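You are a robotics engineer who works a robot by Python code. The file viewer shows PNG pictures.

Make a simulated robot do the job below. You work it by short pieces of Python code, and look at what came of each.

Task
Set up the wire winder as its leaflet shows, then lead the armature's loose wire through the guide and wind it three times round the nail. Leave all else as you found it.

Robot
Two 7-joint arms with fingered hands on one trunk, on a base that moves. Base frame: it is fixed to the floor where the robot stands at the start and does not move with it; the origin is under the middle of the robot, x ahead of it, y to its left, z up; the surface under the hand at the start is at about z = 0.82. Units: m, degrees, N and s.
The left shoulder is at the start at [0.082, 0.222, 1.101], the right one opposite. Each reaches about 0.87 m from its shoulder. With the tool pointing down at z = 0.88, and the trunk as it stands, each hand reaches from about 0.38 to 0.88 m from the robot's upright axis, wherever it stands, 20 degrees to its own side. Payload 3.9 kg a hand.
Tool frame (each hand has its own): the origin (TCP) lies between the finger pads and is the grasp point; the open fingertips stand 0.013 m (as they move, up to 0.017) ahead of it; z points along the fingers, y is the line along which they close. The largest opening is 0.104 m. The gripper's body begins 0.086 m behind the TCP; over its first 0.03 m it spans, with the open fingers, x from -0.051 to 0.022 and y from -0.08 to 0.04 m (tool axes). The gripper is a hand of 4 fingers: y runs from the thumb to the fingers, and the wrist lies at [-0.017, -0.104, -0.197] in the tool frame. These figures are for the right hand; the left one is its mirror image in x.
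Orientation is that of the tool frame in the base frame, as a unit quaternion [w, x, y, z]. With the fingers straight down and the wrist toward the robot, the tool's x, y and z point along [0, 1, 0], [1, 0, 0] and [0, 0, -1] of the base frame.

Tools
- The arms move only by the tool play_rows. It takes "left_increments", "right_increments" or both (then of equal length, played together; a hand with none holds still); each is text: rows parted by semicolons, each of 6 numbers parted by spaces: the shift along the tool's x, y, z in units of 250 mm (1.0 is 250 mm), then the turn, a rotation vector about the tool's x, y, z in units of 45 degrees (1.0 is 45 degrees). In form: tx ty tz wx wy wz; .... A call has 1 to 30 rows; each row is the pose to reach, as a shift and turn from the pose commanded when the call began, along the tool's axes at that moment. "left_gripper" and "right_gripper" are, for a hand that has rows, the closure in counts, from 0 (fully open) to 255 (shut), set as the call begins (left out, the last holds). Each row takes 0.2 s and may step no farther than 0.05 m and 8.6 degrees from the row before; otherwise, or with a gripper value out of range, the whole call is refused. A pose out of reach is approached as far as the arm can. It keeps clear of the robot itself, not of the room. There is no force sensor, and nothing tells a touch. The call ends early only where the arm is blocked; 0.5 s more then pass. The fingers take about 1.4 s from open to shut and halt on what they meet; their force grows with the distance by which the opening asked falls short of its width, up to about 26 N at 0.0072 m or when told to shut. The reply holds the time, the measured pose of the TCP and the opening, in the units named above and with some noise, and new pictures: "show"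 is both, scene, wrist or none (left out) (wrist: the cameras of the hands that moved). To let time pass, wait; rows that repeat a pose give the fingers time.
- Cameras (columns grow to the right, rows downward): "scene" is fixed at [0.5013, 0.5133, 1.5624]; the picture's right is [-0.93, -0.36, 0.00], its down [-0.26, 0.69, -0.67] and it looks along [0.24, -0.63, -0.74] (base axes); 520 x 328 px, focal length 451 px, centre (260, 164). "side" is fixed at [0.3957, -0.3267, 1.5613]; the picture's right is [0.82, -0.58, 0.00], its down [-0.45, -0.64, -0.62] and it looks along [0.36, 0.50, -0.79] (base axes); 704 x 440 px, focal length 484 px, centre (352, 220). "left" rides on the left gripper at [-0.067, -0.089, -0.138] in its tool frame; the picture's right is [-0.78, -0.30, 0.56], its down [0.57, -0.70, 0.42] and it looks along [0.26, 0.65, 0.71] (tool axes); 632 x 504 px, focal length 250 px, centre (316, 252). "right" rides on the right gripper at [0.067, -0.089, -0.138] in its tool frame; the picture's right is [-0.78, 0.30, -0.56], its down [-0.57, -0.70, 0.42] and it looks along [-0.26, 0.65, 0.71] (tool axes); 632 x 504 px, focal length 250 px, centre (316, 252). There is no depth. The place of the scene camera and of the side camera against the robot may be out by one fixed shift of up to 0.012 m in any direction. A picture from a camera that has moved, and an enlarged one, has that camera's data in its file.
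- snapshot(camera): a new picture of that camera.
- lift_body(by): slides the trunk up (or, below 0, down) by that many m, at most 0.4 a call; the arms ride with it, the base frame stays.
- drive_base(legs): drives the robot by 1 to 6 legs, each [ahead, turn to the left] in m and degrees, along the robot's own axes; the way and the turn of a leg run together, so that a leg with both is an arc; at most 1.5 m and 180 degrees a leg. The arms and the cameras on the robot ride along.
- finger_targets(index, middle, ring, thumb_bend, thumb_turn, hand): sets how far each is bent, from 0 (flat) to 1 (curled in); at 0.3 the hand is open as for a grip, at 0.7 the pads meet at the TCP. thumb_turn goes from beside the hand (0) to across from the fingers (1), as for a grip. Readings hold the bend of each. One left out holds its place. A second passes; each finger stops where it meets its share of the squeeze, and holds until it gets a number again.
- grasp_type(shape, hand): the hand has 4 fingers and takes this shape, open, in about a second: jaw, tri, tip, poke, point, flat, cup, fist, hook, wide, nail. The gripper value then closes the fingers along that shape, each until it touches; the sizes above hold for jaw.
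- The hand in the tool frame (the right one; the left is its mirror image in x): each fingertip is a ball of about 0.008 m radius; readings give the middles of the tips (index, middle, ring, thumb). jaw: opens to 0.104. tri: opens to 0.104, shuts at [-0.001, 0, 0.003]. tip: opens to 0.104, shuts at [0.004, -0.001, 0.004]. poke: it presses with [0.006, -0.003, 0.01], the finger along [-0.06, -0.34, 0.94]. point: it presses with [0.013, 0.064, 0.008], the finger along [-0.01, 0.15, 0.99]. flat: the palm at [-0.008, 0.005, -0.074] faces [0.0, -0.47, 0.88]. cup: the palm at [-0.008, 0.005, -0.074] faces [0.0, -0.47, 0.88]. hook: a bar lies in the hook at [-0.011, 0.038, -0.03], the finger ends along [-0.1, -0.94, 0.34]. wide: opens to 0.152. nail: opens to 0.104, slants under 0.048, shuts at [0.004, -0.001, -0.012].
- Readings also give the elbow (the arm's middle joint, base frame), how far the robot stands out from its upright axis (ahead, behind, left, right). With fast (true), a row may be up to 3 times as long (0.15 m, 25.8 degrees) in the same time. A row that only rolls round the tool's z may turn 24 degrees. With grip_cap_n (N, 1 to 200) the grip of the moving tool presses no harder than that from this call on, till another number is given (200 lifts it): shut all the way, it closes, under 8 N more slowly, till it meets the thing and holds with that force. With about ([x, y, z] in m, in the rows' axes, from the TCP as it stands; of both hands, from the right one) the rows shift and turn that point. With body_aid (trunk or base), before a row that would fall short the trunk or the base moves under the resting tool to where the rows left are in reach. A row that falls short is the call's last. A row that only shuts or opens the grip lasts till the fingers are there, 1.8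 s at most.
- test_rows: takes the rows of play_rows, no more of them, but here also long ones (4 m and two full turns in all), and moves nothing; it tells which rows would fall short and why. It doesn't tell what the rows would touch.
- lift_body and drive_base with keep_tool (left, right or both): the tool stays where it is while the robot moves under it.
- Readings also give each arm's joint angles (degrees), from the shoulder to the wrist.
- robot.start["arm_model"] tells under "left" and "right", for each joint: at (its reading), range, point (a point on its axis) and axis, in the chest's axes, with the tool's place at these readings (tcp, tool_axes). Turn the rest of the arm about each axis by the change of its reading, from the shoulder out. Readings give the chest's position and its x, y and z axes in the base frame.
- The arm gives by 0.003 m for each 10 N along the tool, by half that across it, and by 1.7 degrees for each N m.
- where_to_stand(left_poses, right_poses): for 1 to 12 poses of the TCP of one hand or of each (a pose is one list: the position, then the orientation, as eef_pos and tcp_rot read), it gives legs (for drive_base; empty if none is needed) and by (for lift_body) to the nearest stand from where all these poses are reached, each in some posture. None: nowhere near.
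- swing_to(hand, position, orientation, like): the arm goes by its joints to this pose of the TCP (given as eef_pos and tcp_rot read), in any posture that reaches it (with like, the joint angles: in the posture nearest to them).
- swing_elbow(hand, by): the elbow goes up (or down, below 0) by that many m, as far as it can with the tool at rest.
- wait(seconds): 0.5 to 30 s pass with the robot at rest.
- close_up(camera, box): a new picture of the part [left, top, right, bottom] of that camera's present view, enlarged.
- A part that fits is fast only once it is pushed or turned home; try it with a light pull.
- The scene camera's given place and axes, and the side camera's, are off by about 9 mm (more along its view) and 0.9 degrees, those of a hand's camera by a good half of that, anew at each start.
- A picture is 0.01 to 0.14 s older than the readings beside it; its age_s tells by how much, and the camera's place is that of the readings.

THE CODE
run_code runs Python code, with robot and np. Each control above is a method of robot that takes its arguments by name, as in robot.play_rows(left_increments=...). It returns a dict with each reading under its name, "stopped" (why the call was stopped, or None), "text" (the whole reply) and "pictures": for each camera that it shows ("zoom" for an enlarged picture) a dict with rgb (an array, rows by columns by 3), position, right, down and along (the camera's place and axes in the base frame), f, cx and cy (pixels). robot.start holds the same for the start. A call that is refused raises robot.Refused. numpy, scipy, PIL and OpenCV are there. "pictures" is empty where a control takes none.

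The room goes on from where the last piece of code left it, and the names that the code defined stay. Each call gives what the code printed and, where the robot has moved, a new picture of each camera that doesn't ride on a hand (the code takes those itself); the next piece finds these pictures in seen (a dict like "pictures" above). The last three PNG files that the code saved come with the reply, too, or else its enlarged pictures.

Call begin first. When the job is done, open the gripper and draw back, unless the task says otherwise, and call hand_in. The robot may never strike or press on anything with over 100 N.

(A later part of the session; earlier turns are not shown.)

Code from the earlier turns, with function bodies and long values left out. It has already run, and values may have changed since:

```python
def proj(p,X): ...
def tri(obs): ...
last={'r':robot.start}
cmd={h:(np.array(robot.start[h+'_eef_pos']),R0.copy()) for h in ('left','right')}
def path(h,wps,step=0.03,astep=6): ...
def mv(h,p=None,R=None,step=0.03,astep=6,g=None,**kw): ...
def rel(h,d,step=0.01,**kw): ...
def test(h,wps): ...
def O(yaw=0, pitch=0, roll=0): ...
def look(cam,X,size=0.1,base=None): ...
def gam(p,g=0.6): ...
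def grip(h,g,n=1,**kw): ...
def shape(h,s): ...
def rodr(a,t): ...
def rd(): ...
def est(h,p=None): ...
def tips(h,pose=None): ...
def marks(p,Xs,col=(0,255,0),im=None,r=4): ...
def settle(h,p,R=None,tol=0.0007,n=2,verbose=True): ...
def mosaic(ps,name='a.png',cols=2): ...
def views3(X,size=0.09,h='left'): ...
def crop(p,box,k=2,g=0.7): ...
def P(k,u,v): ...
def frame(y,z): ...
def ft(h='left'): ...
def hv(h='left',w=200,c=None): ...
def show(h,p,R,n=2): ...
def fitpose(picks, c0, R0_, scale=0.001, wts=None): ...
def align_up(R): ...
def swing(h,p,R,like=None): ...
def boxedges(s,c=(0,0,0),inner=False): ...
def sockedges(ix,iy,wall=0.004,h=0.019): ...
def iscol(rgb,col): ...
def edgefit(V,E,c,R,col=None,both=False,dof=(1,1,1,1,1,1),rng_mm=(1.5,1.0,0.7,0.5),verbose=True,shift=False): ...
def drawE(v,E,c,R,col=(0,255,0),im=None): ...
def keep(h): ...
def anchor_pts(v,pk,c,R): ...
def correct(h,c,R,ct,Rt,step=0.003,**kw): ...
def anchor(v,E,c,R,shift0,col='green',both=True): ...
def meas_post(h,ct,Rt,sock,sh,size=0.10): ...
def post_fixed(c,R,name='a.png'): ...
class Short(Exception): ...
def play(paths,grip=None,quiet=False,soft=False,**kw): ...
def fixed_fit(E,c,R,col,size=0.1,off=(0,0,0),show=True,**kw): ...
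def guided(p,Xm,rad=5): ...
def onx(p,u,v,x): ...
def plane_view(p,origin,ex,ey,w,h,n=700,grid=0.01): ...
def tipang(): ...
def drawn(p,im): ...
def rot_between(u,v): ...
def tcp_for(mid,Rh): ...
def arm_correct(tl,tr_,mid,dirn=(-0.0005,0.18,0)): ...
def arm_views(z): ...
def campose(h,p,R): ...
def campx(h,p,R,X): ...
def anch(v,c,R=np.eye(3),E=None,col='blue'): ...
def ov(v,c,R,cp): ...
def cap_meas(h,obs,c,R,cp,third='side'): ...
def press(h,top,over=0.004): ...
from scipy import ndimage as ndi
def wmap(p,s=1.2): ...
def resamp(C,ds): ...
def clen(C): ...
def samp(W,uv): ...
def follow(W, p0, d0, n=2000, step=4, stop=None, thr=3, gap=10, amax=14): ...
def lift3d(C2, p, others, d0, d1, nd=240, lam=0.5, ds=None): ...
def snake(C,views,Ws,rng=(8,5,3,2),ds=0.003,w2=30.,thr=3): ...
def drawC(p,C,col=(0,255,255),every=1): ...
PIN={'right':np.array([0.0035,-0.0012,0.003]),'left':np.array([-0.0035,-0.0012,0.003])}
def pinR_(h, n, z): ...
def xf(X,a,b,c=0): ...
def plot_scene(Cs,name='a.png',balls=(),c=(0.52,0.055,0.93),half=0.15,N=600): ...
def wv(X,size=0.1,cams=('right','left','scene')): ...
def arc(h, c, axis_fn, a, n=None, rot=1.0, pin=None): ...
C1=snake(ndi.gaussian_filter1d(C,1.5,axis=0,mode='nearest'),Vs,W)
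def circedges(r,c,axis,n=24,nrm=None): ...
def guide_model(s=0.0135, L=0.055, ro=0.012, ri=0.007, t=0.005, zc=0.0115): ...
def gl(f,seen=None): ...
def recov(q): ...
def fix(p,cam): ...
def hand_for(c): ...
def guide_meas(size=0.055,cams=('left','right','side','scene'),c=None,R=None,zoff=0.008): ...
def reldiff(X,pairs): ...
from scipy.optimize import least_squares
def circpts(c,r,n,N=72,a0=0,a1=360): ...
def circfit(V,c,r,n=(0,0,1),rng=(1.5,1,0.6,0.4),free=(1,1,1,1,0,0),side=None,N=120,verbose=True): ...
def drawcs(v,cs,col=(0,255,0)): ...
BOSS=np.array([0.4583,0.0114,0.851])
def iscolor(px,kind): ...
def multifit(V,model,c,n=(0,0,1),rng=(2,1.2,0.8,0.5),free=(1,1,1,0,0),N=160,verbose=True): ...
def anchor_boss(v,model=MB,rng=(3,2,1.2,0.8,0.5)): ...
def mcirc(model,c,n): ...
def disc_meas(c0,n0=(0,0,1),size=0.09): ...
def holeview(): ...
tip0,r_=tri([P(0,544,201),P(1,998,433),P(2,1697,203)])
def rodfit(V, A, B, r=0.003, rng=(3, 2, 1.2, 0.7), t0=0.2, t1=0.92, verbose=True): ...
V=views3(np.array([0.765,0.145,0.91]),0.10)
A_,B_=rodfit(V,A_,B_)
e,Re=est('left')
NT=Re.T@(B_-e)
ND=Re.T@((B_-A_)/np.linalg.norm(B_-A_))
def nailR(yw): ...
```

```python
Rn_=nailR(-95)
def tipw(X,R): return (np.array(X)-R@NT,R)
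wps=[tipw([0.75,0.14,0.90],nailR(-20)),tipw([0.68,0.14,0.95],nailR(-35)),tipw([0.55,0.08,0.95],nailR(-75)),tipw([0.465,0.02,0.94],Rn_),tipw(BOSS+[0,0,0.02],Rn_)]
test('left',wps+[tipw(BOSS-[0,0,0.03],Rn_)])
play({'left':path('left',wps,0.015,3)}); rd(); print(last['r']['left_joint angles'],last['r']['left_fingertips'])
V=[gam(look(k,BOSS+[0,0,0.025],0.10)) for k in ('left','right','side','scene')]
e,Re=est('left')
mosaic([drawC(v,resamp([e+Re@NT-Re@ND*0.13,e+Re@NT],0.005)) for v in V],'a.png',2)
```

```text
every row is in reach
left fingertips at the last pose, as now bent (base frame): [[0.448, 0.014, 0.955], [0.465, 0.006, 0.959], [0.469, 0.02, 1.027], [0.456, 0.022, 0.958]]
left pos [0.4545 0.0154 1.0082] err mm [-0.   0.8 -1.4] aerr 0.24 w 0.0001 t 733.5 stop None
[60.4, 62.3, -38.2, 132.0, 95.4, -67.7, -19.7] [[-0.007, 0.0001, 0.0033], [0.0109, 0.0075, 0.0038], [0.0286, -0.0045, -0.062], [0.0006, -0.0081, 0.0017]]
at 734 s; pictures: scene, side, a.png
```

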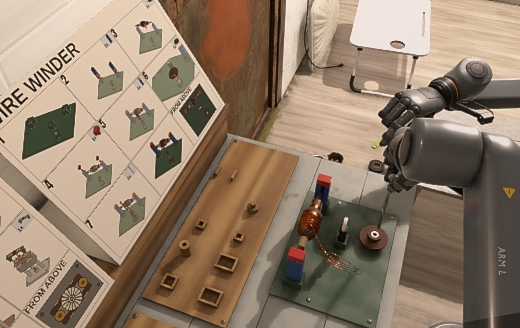

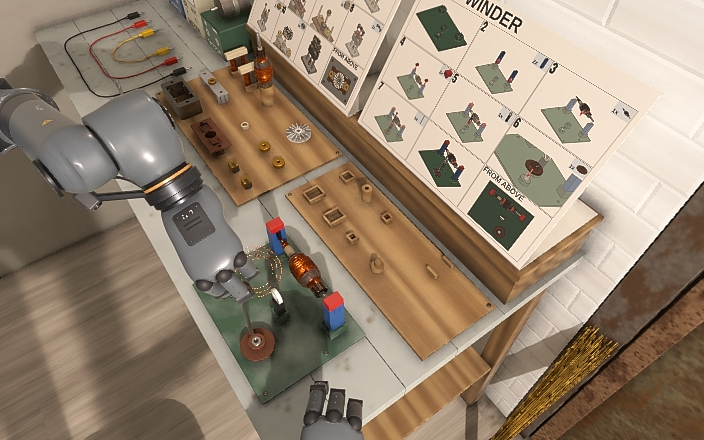

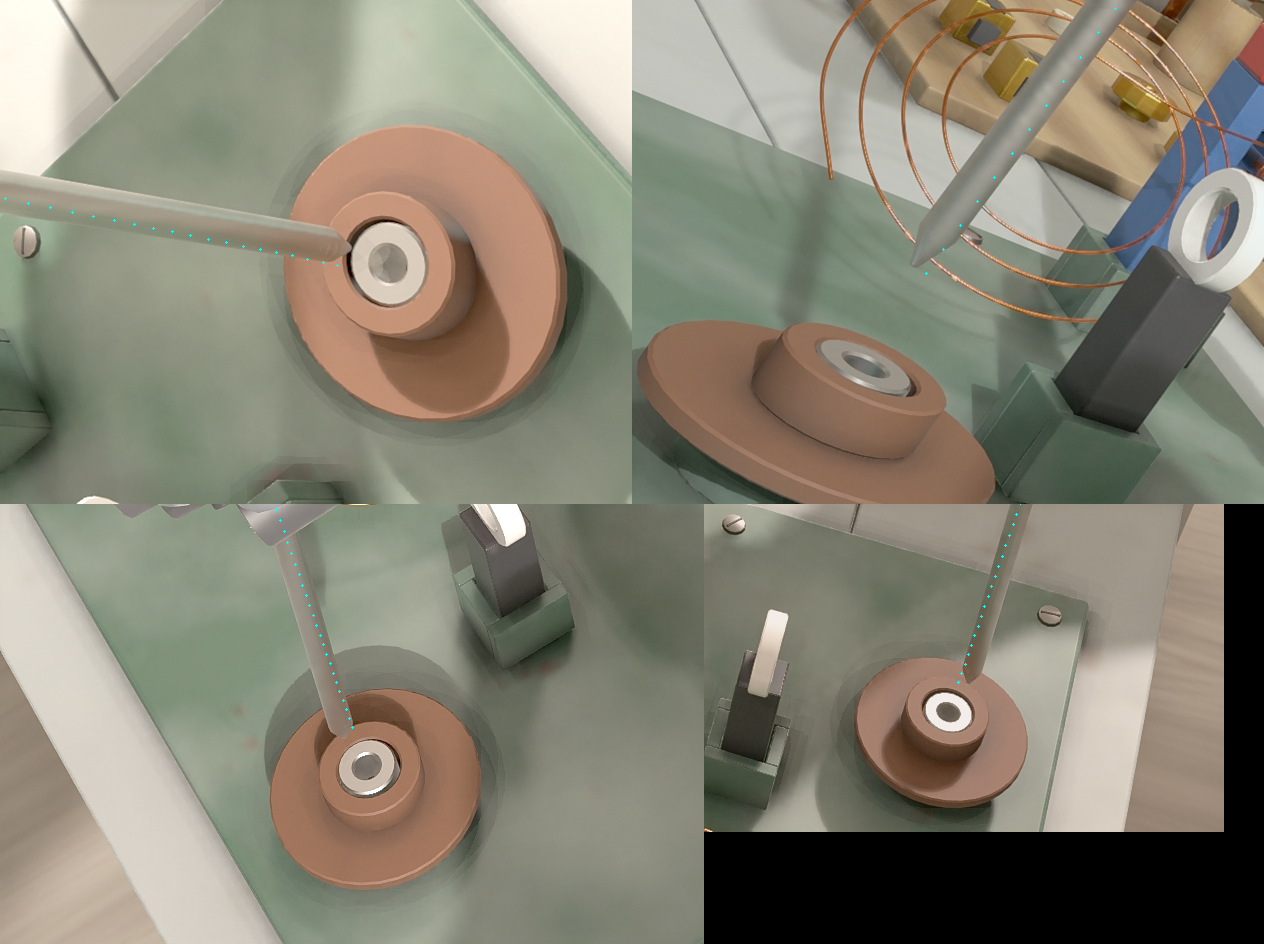

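```python
d_,r_=reldiff(BOSS+[0,0,0.01],[(0,(388,263),(353,247)),(1,(864,366),(913,267)),(2,(367,766),(344,738)),(3,(948,712),(968,685))]); print(d_,r_)
A_,B_=rodfit(V[1:],BOSS+d_/1000+[0,0,0.07],BOSS+d_/1000,t0=0.1,t1=0.85)
rel('left',-d_/1000+[0,0,0.003],step=0.004); rd()
V=[gam(look(k,BOSS+[0,0,0.005],0.05)) for k in ('left','right','side','scene')]
mosaic(V,'a.png',2)
```

```text
[-2.78  1.06 18.66] [-0.36  0.17 -0.68  0.18 -0.04 -0.28  0.   -0.32]
rod [457.6  12.8 939.7] [455.6  12.7 869.7] dir [-0.029 -0.002 -1.   ] [46, 60, 60] 0.05
left pos [0.4568 0.0139 0.994 ] err mm [-0.5  0.3  0.1] aerr 0.32 w 0.0001 t 735.1 stop None
at 736 s; pictures: scene, side, a.png
```

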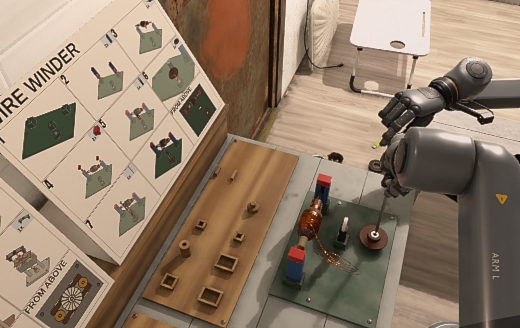

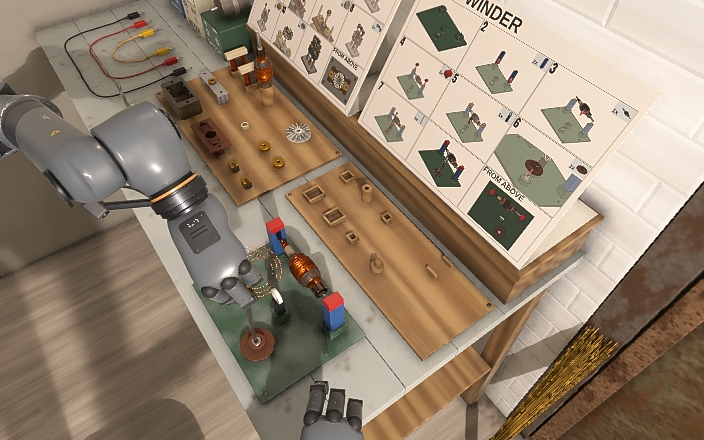

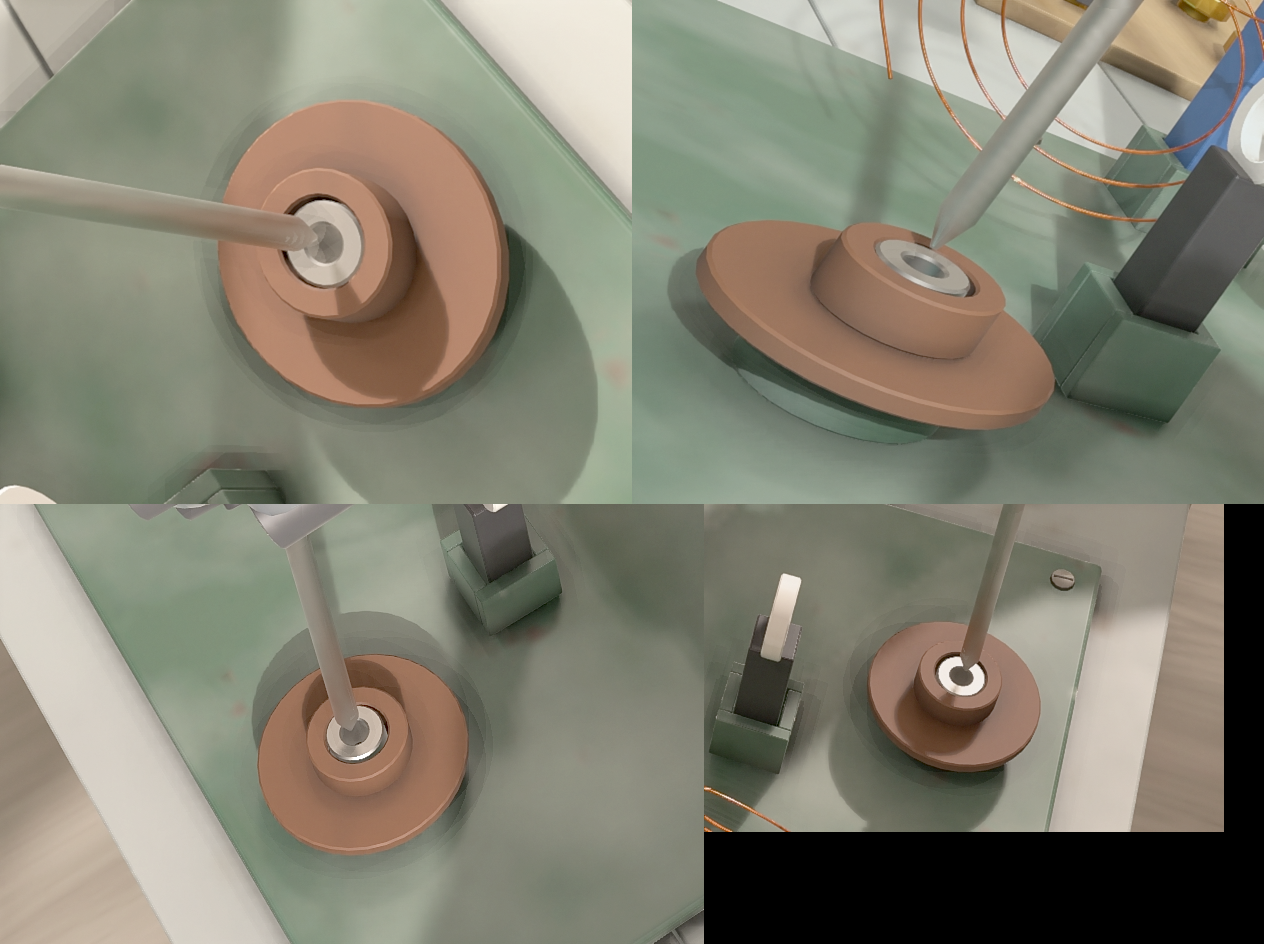

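```python
rel('left',[0.0006,0,-0.013],step=0.002,quiet=True); rel('left',[-0.003,0,-0.004],step=0.001,quiet=True); rd()
ims=[gam(look('right',BOSS+[0,0,0.005],0.05))]
for dz in (0.005,0.004,0.003,0.003):
    rel('left',[0,0,-dz],step=0.0015,quiet=True); rd(); e,_=est('left'); print(np.round(cmd['left'][0],4),np.round((e-cmd['left'][0])*1e3,1),last['r']['left_fingertips'][0],last['r']['left_fingertips'][3])
    ims.append(gam(look('right',[0.458,0.011,0.972],0.06)))
    if (e-cmd['left'][0])[2]>0.002: break
mosaic(ims,'a.png',3)
```

```text
[0.4549 0.0136 0.9719] [ 0.5 -0.1 -0.2] [-0.007, 0.0001, 0.0033] [0.0006, -0.0081, 0.0017]
[0.4549 0.0136 0.9679] [-0.2  1.   1. ] [-0.007, 0.0001, 0.0033] [0.0006, -0.0081, 0.0017]
[0.4549 0.0136 0.9649] [-0.2  1.   0.5] [-0.007, 0.0001, 0.0033] [0.0006, -0.0081, 0.0017]
[0.4549 0.0136 0.9619] [ 0.1 -0.3  1.2] [-0.0067, 0.0011, 0.0041] [-0.0005, -0.007, 0.0038]
at 745 s; pictures: scene, side, a.png
```

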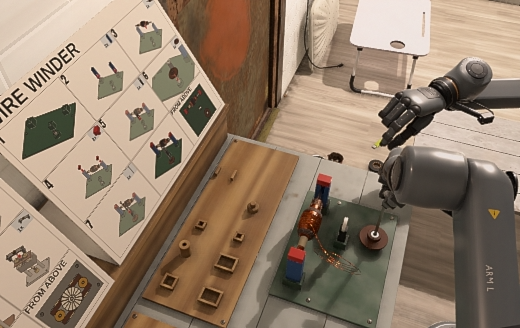

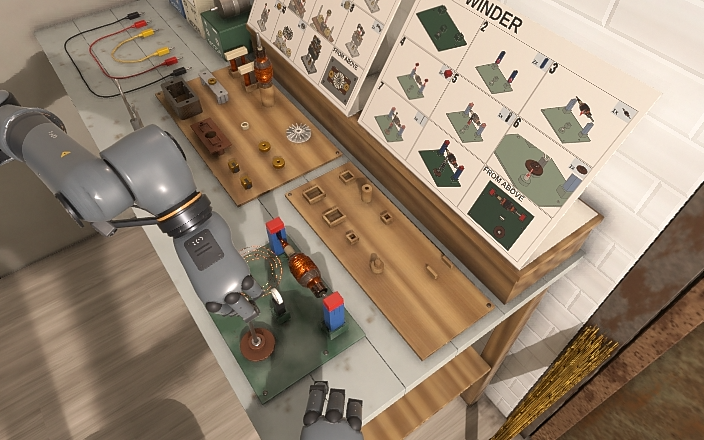

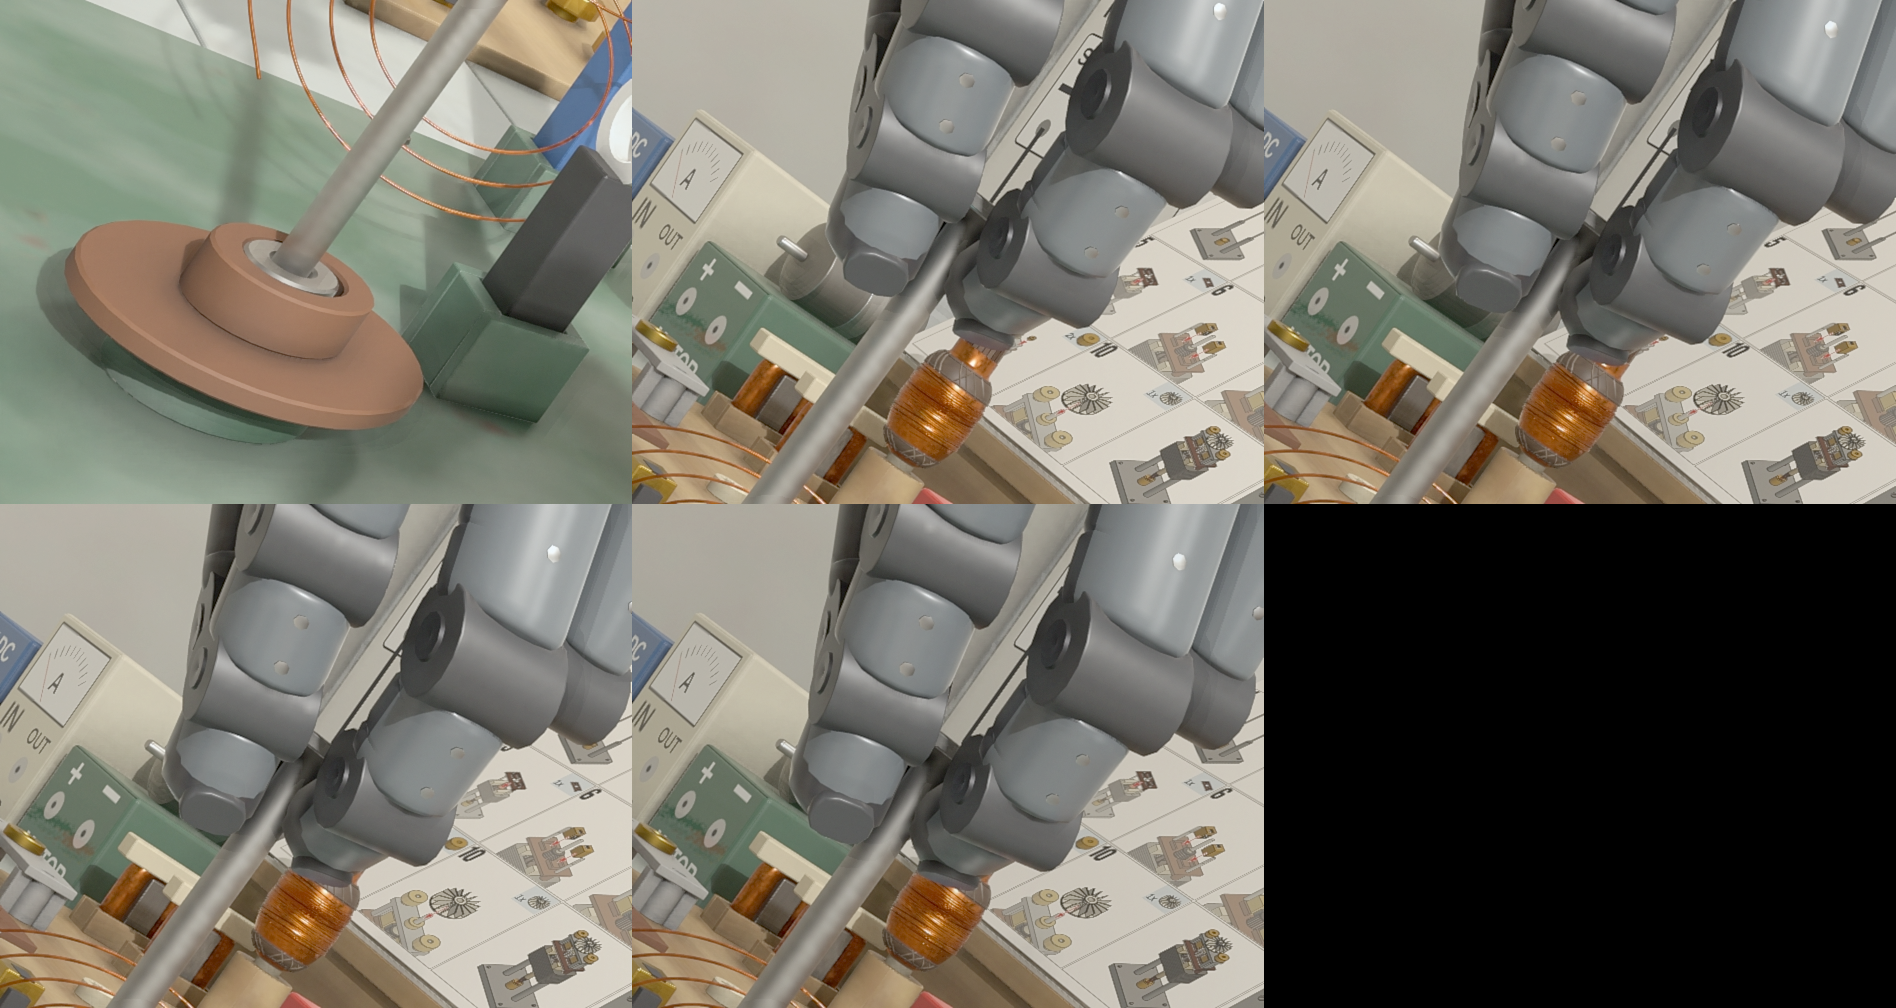

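```python
rel('left',[0,0,0.0015],quiet=True); grip('left',222); grip('left',185)
rel('left',[0,0,0.04],step=0.006)
mv('left',[0.46,0.05,1.03],O(-85))
Vn=[gam(look(k,[0.458,0.011,0.972],0.08)) for k in ('side','scene','right','left')]
hd,rh,_=circfit(Vn[:2],[0.458,0.011,0.9735],0.0073,side='far',free=(1,1,1,0,0,0),rng=(4,3,2,1,0.5))
mosaic([drawcs(v,[(hd,rh,(0,0,1))]) for v in Vn],'a.png',2)
```

```text
left pos [0.4547 0.013  1.0049] err mm [-0.2 -0.6  1.5] aerr 0.24 w 0.027 t 749.4 stop None
left pos [0.4598 0.0509 1.0321] err mm [-0.2  0.9  2.1] aerr 0.26 w 0.027 t 750.4 stop None
circle [456.12  14.96 972.7 ] r 7.3 n [0. 0. 1.] pts [18, 45] med 0.25
at 750 s; pictures: scene, side, a.png
```

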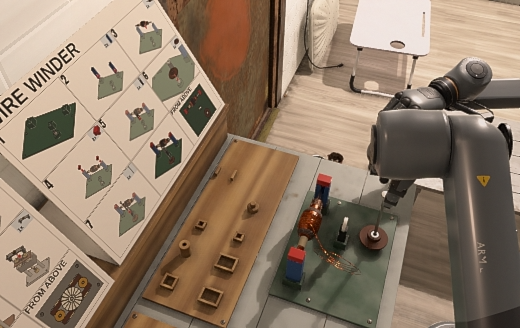

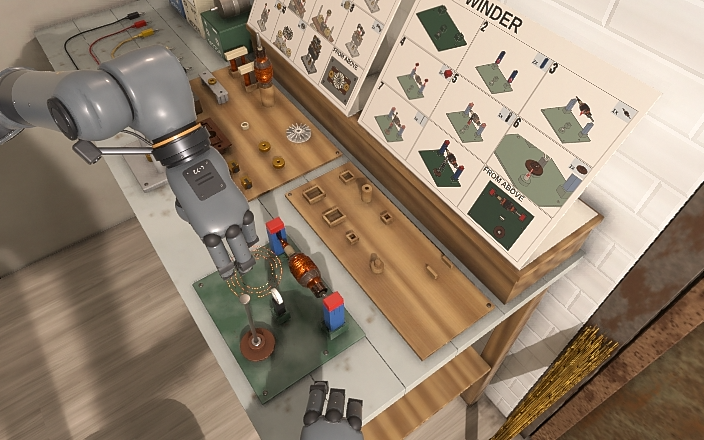

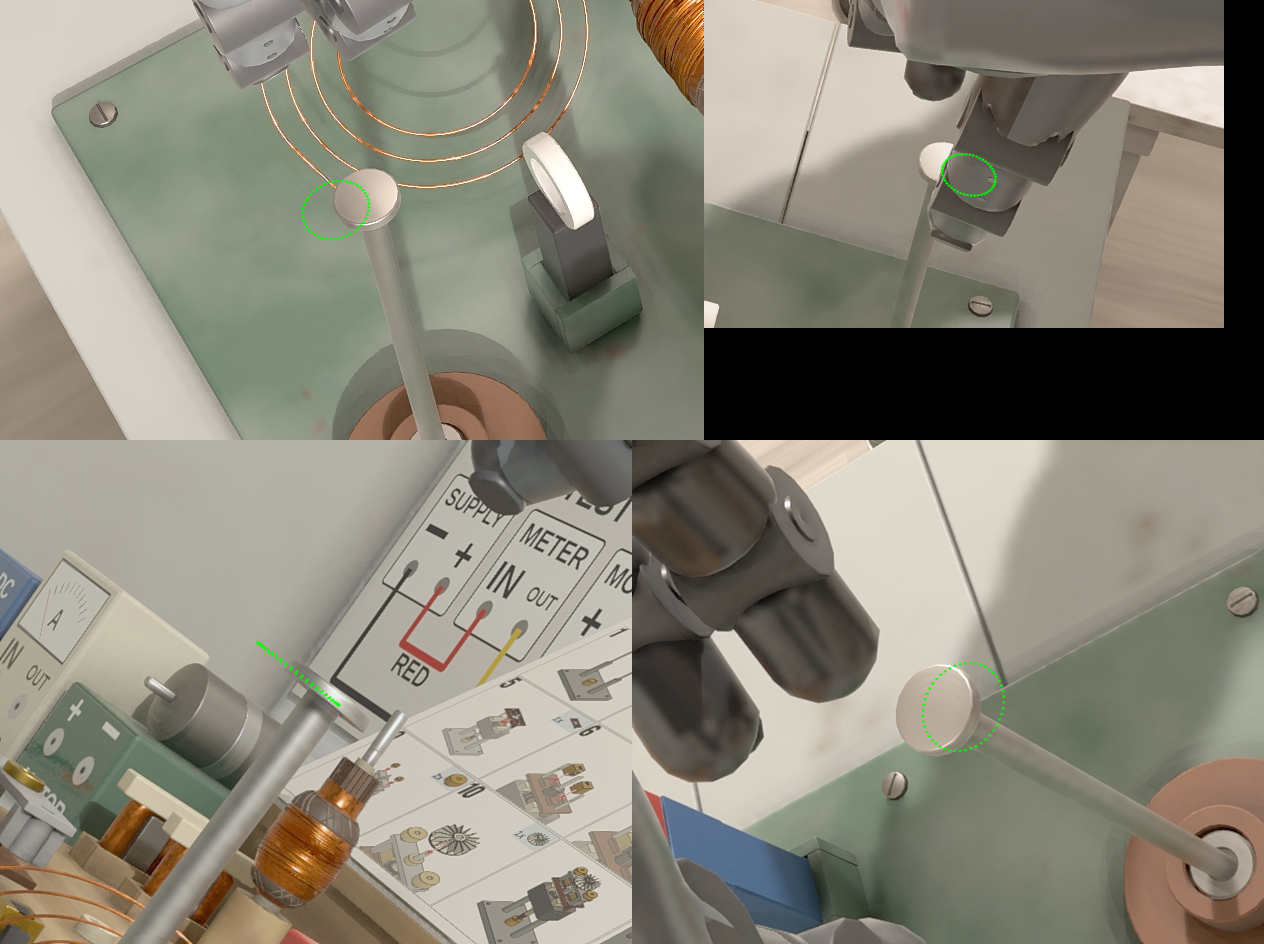

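```python
hd,r_=tri([P(0,366,196),P(2,335,695),P(3,935,708)]); print(hd,r_)
mv('left',[hd[0],hd[1],1.0],O(-90))
press('left',hd,over=0.003)
mv('left',[0.47,0.12,1.06],O(-70))
Vn=[gam(look(k,hd,0.08)) for k in ('side','scene','right')]
hd2,rh,_=circfit(Vn[:2],hd,0.0073,side='far',free=(1,1,1,0,0,0),rng=(4,3,2,1,0.5))
mosaic([drawcs(v,[(hd2,rh,(0,0,1))]) for v in Vn],'a.png',3)
```

```text
[0.4618 0.0133 0.9736] [0.0013, 0.0001, 0.0014]
left pos [0.4606 0.0132 1.0012] err mm [-1.2 -0.1  1.2] aerr 0.16 w 0.0268 t 751.4 stop None
753.8 0.0 [[-6.9, -5.1, 1.7], [10.3, -2.4, -40.9], [29.3, -7.2, -47.9], [-18.2, 1.5, -34.2]] [0.72, 0.9, 0.91, 1.0, 0.85]
settled [0.4684 0.0084 0.9951] err [-0.3  0.2 -0.1] cmd off [0. 0. 0.]
left pos [0.4706 0.0084 0.9803] err mm [1.9 0.2 0. ] aerr 0.16 w 0.0 t 756.9 stop None
756.9 0.0 [[-5.8, -12.1, -2.6], [11.5, -4.0, -45.5], [29.7, -6.9, -53.5], [-18.0, -1.5, -34.4]] [0.76, 0.93, 0.95, 1.0, 0.85]
left pos [0.4686 0.1217 1.0596] err mm [-1.4  1.7 -0.4] aerr 0.22 w 0.0 t 759.7 stop None
circle [463.66  16.88 967.6 ] r 7.3 n [0. 0. 1.] pts [55, 31] med 0.12
at 760 s; pictures: scene, side, a.png
```

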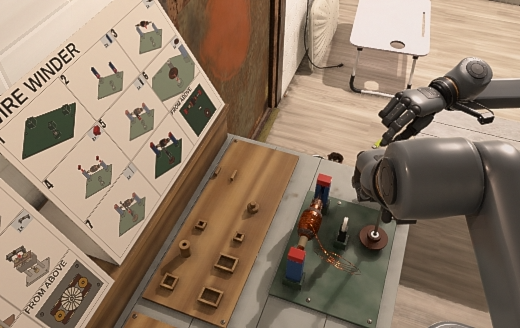

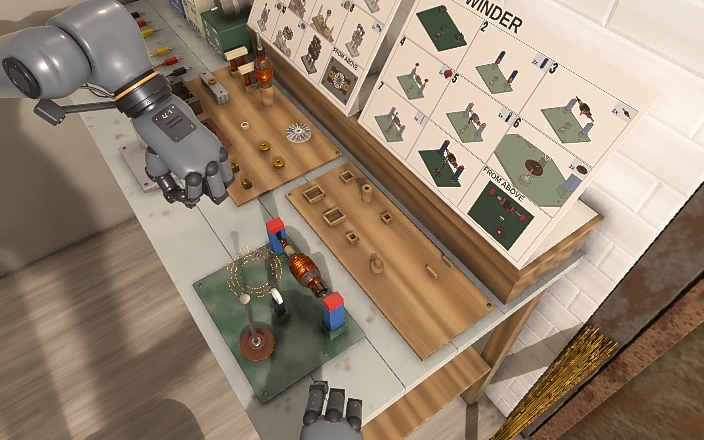

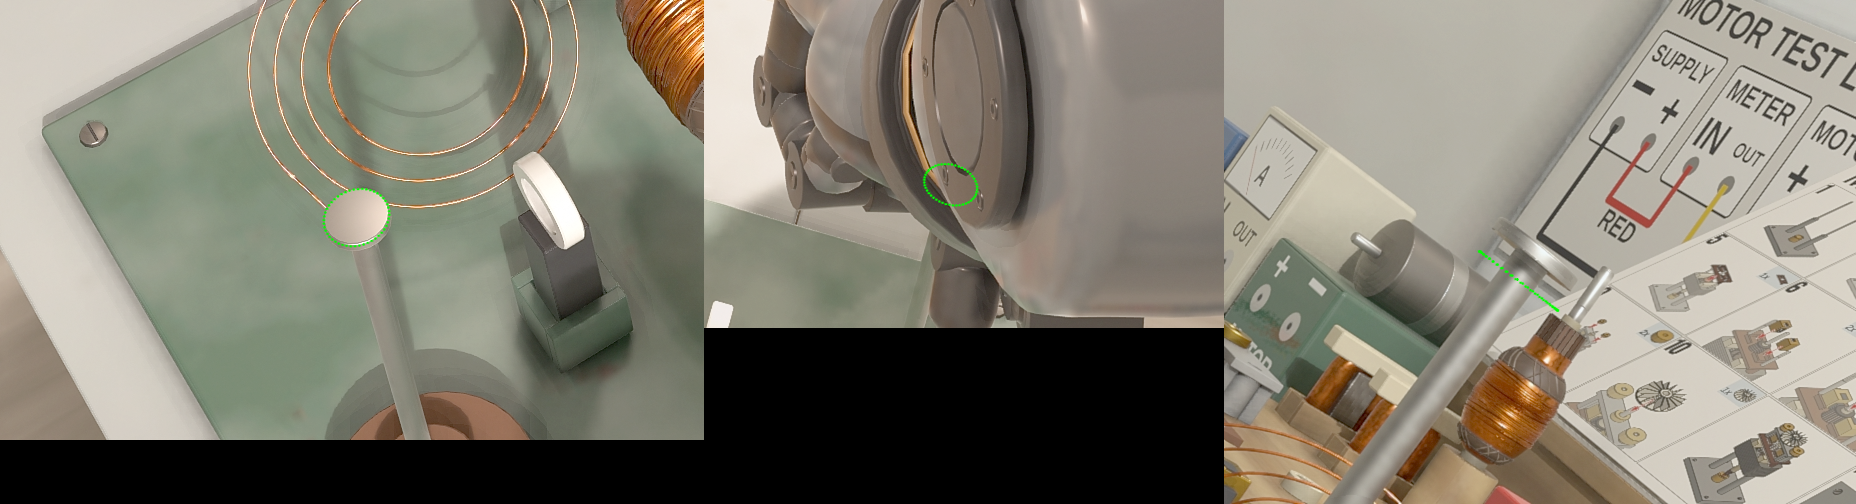

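```python
mv('left',[0.48,0.25,1.07],O(-60))
swing('left',[0.48,0.27,1.04],O(-30,45),like=[-27,68,4,139,24,-9,38])
shape('left','tip'); grip('left',185)
mv('left',[0.44,0.26,0.97],O(-30,45))
Vs=[look(k,[0.515,0.10,0.875],0.14) for k in ('side','scene','left','right')]; W=[wmap(v) for v in Vs]
C1=snake(C1,[Vs[0],Vs[3]],[W[0],W[3]],rng=(14,8,5,3))
mosaic([drawC(v,C1,every=2) for v in Vs],'a.png',2)
# periodic ripple along the wire in the sharp right-hand view
for k_ in (0,3):
    v=Vs[k_]; Cf=resamp(C1,0.0005); Cf=ndi.gaussian_filter1d(Cf,8,axis=0,mode='nearest'); U=proj(v,Cf); T=np.gradient(U,axis=0); T/=np.linalg.norm(T,axis=1)[:,None]; N_=np.stack([-T[:,1],T[:,0]],1)
    t=np.arange(-6,6.01,0.25); S=samp(W[k_],U[:,None]+t[None,:,None]*N_[:,None])**2; off=(S*t).sum(1)/(S.sum(1)+1e-6)
    Pp=U+off[:,None]*N_; hp=((Pp-ndi.gaussian_filter1d(Pp,14,axis=0))*N_).sum(1); hp=hp-ndi.gaussian_filter1d(hp,30); hp=np.clip(hp,-0.6,0.6)[150:-40]
    F=np.abs(np.fft.rfft(hp*np.hanning(len(hp)),16384)); fr=np.fft.rfftfreq(16384,0.5); m=(fr>1/35)&(fr<1/4)
    from scipy.signal import find_peaks
    pk,_=find_peaks(F*m); pk=pk[np.argsort(-F[pk])][:6]; print([(round(1/fr[i],1),round(F[i],1)) for i in pk])
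```

```text
left pos [0.4793 0.2501 1.0698] err mm [-0.7  0.1 -0.2] aerr 0.02 w 0.0 t 761.1 stop None
left pos [0.4805 0.2704 1.0406] err mm [0.5 0.4 0.6] aerr 0.10 w 0.0 t 765.2 stop None
[-53.6, 79.8, 37.4, 136.2, 3.4, 4.8, 76.6]
left pos [0.4422 0.2596 0.9692] err mm [ 2.2 -0.4 -0.8] aerr 0.31 w 0.0277 t 769.1 stop None
[(np.float64(19.6), np.float64(39.1)), (np.float64(20.5), np.float64(38.9)), (np.float64(22.2), np.float64(36.2)), (np.float64(24.1), np.float64(30.7)), (np.float64(14.3), np.float64(29.0)), (np.float64(16.9), np.float64(24.5))]
[(np.float64(21.1), np.float64(51.2)), (np.float64(33.3), np.float64(42.0)), (np.float64(22.8), np.float64(38.1)), (np.float64(29.6), np.float64(34.2)), (np.float64(15.3), np.float64(31.6)), (np.float64(19.0), np.float64(30.2))]
at 769 s; pictures: scene, side, a.png
```

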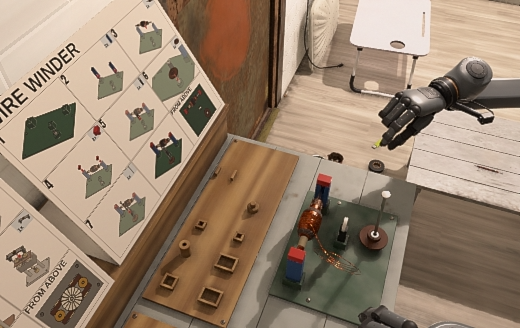

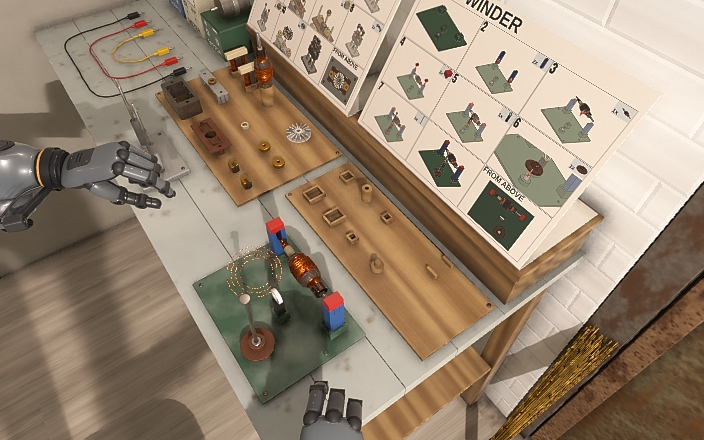

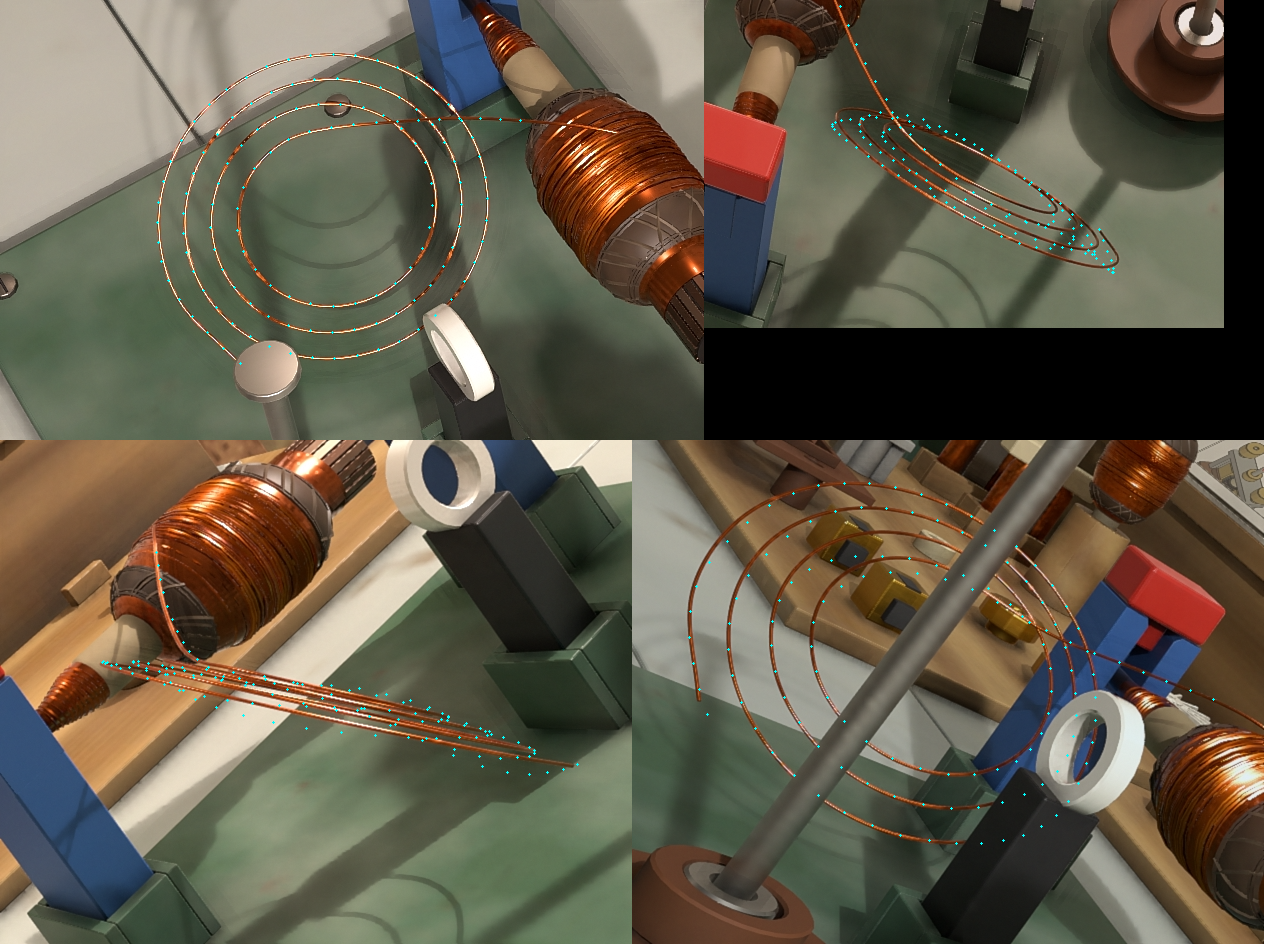

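```python
tipE,r_=tri([P(1,1100,230),P(2,575,765),P(3,699,701)]); print(tipE,r_)
Cend=snake(np.vstack([C1[-60:-3],tipE]),Vs,W,rng=(10,6,4,3),w2=200); print(np.round(Cend[::-3][:12],4))
cc=C1[40:].mean(0); nrm=np.linalg.svd(C1[40:]-cc)[2][2]; nrm*=np.sign(nrm[2]); print(cc,nrm)
def handballs(h,p,R,op=0.0):
    # op: extra half opening of the tip pinch (m)
    ch=[([(0.007,0.006+op,0.004),(0.009,0.017+op*0.9,-0.007),(0.011,0.031+op*0.65,-0.032),(0.012,0.028,-0.075)],0.0095),
        ([(-0.011,-0.004,-0.048),(-0.011,0.008,-0.034),(-0.011,0.033,-0.034),(-0.011,0.028,-0.08)],0.0105),
        ([(-0.030,-0.006,-0.056),(-0.031,0.006,-0.042),(-0.033,0.029,-0.04),(-0.034,0.024,-0.08)],0.0105),
        ([(0,-0.007-op,0.003),(0,-0.017-op*0.9,-0.013),(0,-0.032-op*0.5,-0.035),(0.002,-0.038,-0.06)],0.0105),
        ([(0.002,-0.038,-0.06),(0,-0.04,-0.09)],0.018),([(0.0,0.01,-0.09),(-0.005,-0.04,-0.125)],0.027),([(-0.026,0.01,-0.09),(-0.022,-0.04,-0.125)],0.027),
        ([(-0.015,-0.055,-0.135),(-0.017,-0.104,-0.197)],0.043),([(0.067,-0.089,-0.138),(0.06,-0.10,-0.15)],0.022),([(0.06,-0.10,-0.15),(0.02,-0.09,-0.17)],0.012)]
    out=[]
    for pts,r in ch:
        X=resamp(np.array(pts),0.006)
        if h=='left': X=X*[-1,1,1]
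        out+=[(*(p+R@x),r) for x in X]
    return np.array(out)
NAIL=np.array([0.459,0.0115])
OBST={'table':((0.40,-0.17,0.6),(0.9,1.5,0.818)),'plate':((0.42,-0.07,0.8),(0.60,0.18,0.826)),'postL':((0.562,0.1347,0.82),(0.587,0.1517,0.9195)),'postR':((0.5624,-0.0385,0.82),(0.5874,-0.0215,0.9195)),
 'sockL':((0.558,0.130,0.82),(0.591,0.156,0.845)),'sockG':((0.504,0.028,0.82),(0.527,0.050,0.845)),'stem':((0.508,0.0315,0.84),(0.522,0.0455,0.881)),'ring':((0.512,0.026,0.881),(0.518,0.051,0.9055)),
 'disc':((0.431,-0.016,0.83),(0.486,0.039,0.841)),'hub':((0.445,-0.002,0.84),(0.472,0.025,0.852)),'nail':((0.4545,0.0075,0.85),(0.4635,0.0155,0.97)),'head':((0.449,0.002,0.969),(0.469,0.021,0.975)),
 'ledge':((0.826,-0.3,0.8),(1.0,1.0,0.925)),'board':((0.85,-0.3,0.9),(1.0,1.0,1.3)),'lever':((0.41,0.44,0.8),(0.54,0.60,0.99)),'trunk':((-0.2,-0.17,0.5),(0.15,0.17,1.3))}
def clear(B,wire=None,n=3,skip=0):
    d={}
    for k,(lo,hi) in OBST.items(): d[k]=float((np.linalg.norm(np.maximum(0,np.maximum(np.array(lo)-B[:,:3],B[:,:3]-np.array(hi))),axis=1)-B[:,3]).min())
    rad=np.hypot(B[:,0]-0.575,B[:,2]-0.8875); dd=[]
    for y0,y1,r in ((0.028,0.08,0.019),(0.018,0.09,0.015),(-0.003,0.018,0.0115),(-0.02,0.135,0.008)):
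        dd.append((np.hypot(np.maximum(0,rad-r),np.maximum(0,np.maximum(y0-B[:,1],B[:,1]-y1)))-B[:,3]).min())
    d['arm']=float(min(dd))
    if wire is not None: d['wire']=float((np.linalg.norm(B[:,None,:3]-wire[None],axis=2)-B[:,3:4]).min())
    return [(k,round(v*1e3,1)) for k,v in sorted(d.items(),key=lambda kv:kv[1])[:n]]
def at(C,s_end):
    s=np.r_[0,np.cumsum(np.linalg.norm(np.diff(C,axis=0),axis=1))]; f=lambda q:np.array([np.interp(q,s,C[:,k]) for k in range(3)])
    q=s[-1]-s_end; T=f(q+0.005)-f(q-0.005); return f(q),T/np.linalg.norm(T)
Q,T=at(Cend,0.030); n_=nrm-T*(nrm@T); n_/=np.linalg.norm(n_); ro=np.cross(T,n_); ro*=np.sign(ro@(Q-cc)); print(Q,T,ro)
for sg in (1,-1):
  for al in (20,35,50):
    z_=-np.cos(np.radians(al))*ro+np.sin(np.radians(al))*T
    R_=pinR_('left',sg*n_,z_); p_=Q-R_@PIN['left']
    print(sg,al,np.round(z_,2),show('left',p_,R_),clear(handballs('left',p_,R_,0.012),C1[:-25],4))
```

```text
[0.4716 0.0941 0.8526] [0.0011, 0.0003, 0.0009]
[[0.474  0.0909 0.8496]
 [0.4703 0.0971 0.8549]
 [0.4677 0.1035 0.8607]
 [0.4665 0.1098 0.867 ]
 [0.467  0.1157 0.8738]
 [0.469  0.1209 0.8809]
 [0.4724 0.1249 0.8882]
 [0.4774 0.128  0.895 ]
 [0.4839 0.1307 0.9005]
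 [0.4917 0.1331 0.9042]
 [0.5003 0.1349 0.9064]
 [0.5092 0.1354 0.9075]]
[0.5099 0.1064 0.8771] [-0.1806 -0.7097  0.6809]
[0.4665 0.1118 0.8692] [-0.0207 -0.6708 -0.7414] [-0.9832  0.148  -0.1064]
1 20 [ 0.92 -0.37 -0.15] [([-30, 7, -17, 114, -32, 39, 19], 29), ([-27, 24, -26, 120, -2, 32, -4], 24)] [('plate', 3.9), ('wire', 7.7), ('table', 8.1), ('ring', 59.2)]
1 35 [ 0.79 -0.51 -0.34] [([-26, 12, -11, 115, -52, 38, 52], 28), ([-24, 31, -22, 121, -16, 25, 24], 22)] [('wire', 8.4), ('plate', 12.6), ('table', 20.6), ('ring', 57.4)]
1 50 [ 0.62 -0.61 -0.5 ] [([-20, 24, -8, 115, -60, 39, 77], 29), ([-15, 59, -28, 128, 18, 18, 15], 15)] [('wire', 8.8), ('plate', 17.8), ('table', 25.8), ('ring', 55.7)]
-1 20 [ 0.92 -0.37 -0.15] [([-27, -11, -38, 140, -27, -76, 160], 4), ([19, 62, -34, 143, -155, 77, 38], 1)] [('plate', 3.2), ('wire', 7.0), ('table', 9.9), ('disc', 56.2)]
-1 35 [ 0.79 -0.51 -0.34] [([21, 65, -28, 137, -133, 76, 21], 6), ([-12, -8, -29, 141, -13, -99, 154], 3)] [('wire', 6.7), ('plate', 10.5), ('table', 18.5), ('ring', 57.8)]
-1 50 [ 0.62 -0.61 -0.5 ] [([27, 67, -29, 129, -114, 79, 7], 15)] [('wire', 6.7), ('plate', 14.8), ('table', 22.8), ('ring', 56.3)]
at 769 s; pictures: none, as the robot has not moved
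```

```python
k=np.argmin(np.linalg.norm(Cend-tipE,axis=1)); Cend=np.vstack([Cend[:k],tipE])
Q,T=at(Cend,0.011); n_=nrm-T*(nrm@T); n_/=np.linalg.norm(n_); ro=np.cross(T,n_); ro*=np.sign(ro@(Q-cc)); print(Q,T,ro)
al=35; z_=-np.cos(np.radians(al))*ro+np.sin(np.radians(al))*T
Rt=pinR_('left',n_,z_); pq=Q-Rt@PIN['left']
print(np.round(z_,2),show('left',pq,Rt),clear(handballs('left',pq,Rt,0.010),C1[:-25],4))
wps=[(pq-z_*0.09+[0,0,0.03],Rt),(pq-z_*0.05,Rt),(pq-z_*0.02,Rt)]
pth=path('left',wps,0.015,4); print(min([clear(handballs('left',p,R,0.012),C1,1)[0] for p,R in pth],key=lambda t:t[1]))
test('left',wps+[(pq,Rt)])
```

```text
[0.4682 0.102  0.8594] [ 0.2518 -0.7065 -0.6614] [-0.9505 -0.052  -0.3063]
[ 0.92 -0.36 -0.13] [([-30, 4, -18, 111, -31, 41, 17], 27), ([-26, 22, -28, 117, 1, 34, -8], 26)] [('plate', -5.9), ('table', -3.7), ('wire', 7.2), ('ring', 52.1)]
('plate', -2.7)
every row is in reach
left fingertips at the last pose, as now bent (base frame): [[0.468, 0.091, 0.879], [0.428, 0.133, 0.867], [0.428, 0.154, 0.869], [0.469, 0.111, 0.839]]
at 769 s; pictures: scene, side
```

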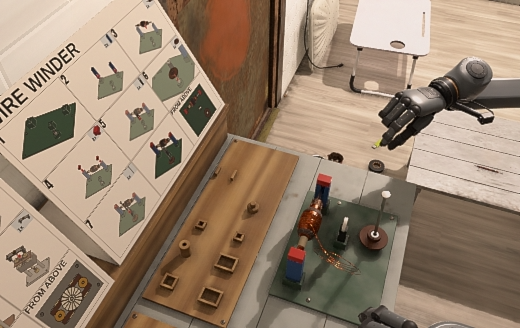

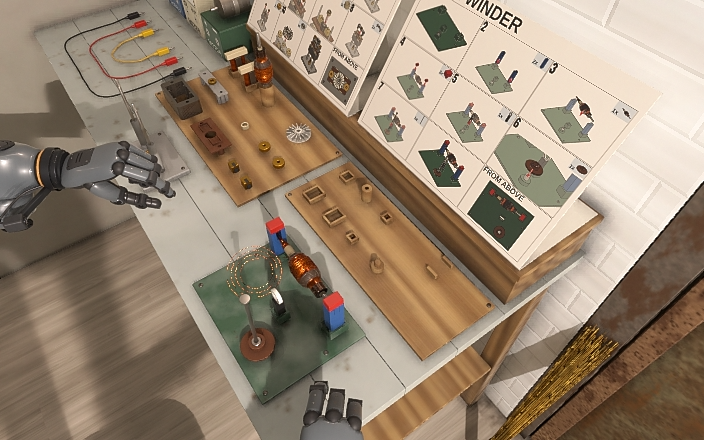

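```python
Q,T=at(Cend,0.029); n_=nrm-T*(nrm@T); n_/=np.linalg.norm(n_); ro=np.cross(T,n_); ro*=np.sign(ro@(Q-cc)); print(Q,T,ro)
al=35; z_=-np.cos(np.radians(al))*ro+np.sin(np.radians(al))*T
Rt=pinR_('left',n_,z_); pq=Q-Rt@PIN['left']
print(np.round(z_,2),clear(handballs('left',pq,Rt,0.010),C1[:-25],4))
wps=[(pq-z_*0.09+[0,0,0.03],Rt),(pq-z_*0.05,Rt),(pq-z_*0.016,Rt)]
pth=path('left',wps,0.015,4); print(min([clear(handballs('left',p,R,0.012),C1,1)[0] for p,R in pth],key=lambda t:t[1]))
grip('left',205,grip_cap_n=5)
play({'left':pth}); settle('left',pq-z_*0.016); print(last['r']['left_joint angles'])
def pinpt(h):
    e,Re=est(h); return e+Re@PIN[h]
pp=pinpt('left')
V=[gam(look(k,Q,0.07),0.7) for k in ('left','right','side','scene')]
mosaic([drawn(v,marks(v,[Q,pp])) for v in V],'a.png',2)
```

```text
[0.4667 0.1144 0.8722] [-0.0979 -0.6419 -0.7605] [-0.9778  0.2042 -0.0465]
[ 0.74 -0.54 -0.4 ] [('wire', 6.7), ('plate', 19.5), ('table', 27.5), ('ring', 59.4)]
('wire', 10.4)
left pos [0.4548 0.1253 0.8815] err mm [-0.3 -1.4 -0. ] aerr 0.30 w 0.0204 t 773.9 stop None
settled [0.4538 0.1277 0.8811] err [-1.3  1.  -0.4] cmd off [-0.7  1.2  0.1]
[-25.9, 36.0, -18.1, 123.1, -22.4, 25.5, 36.2]
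at 775 s; pictures: scene, side, a.png
```

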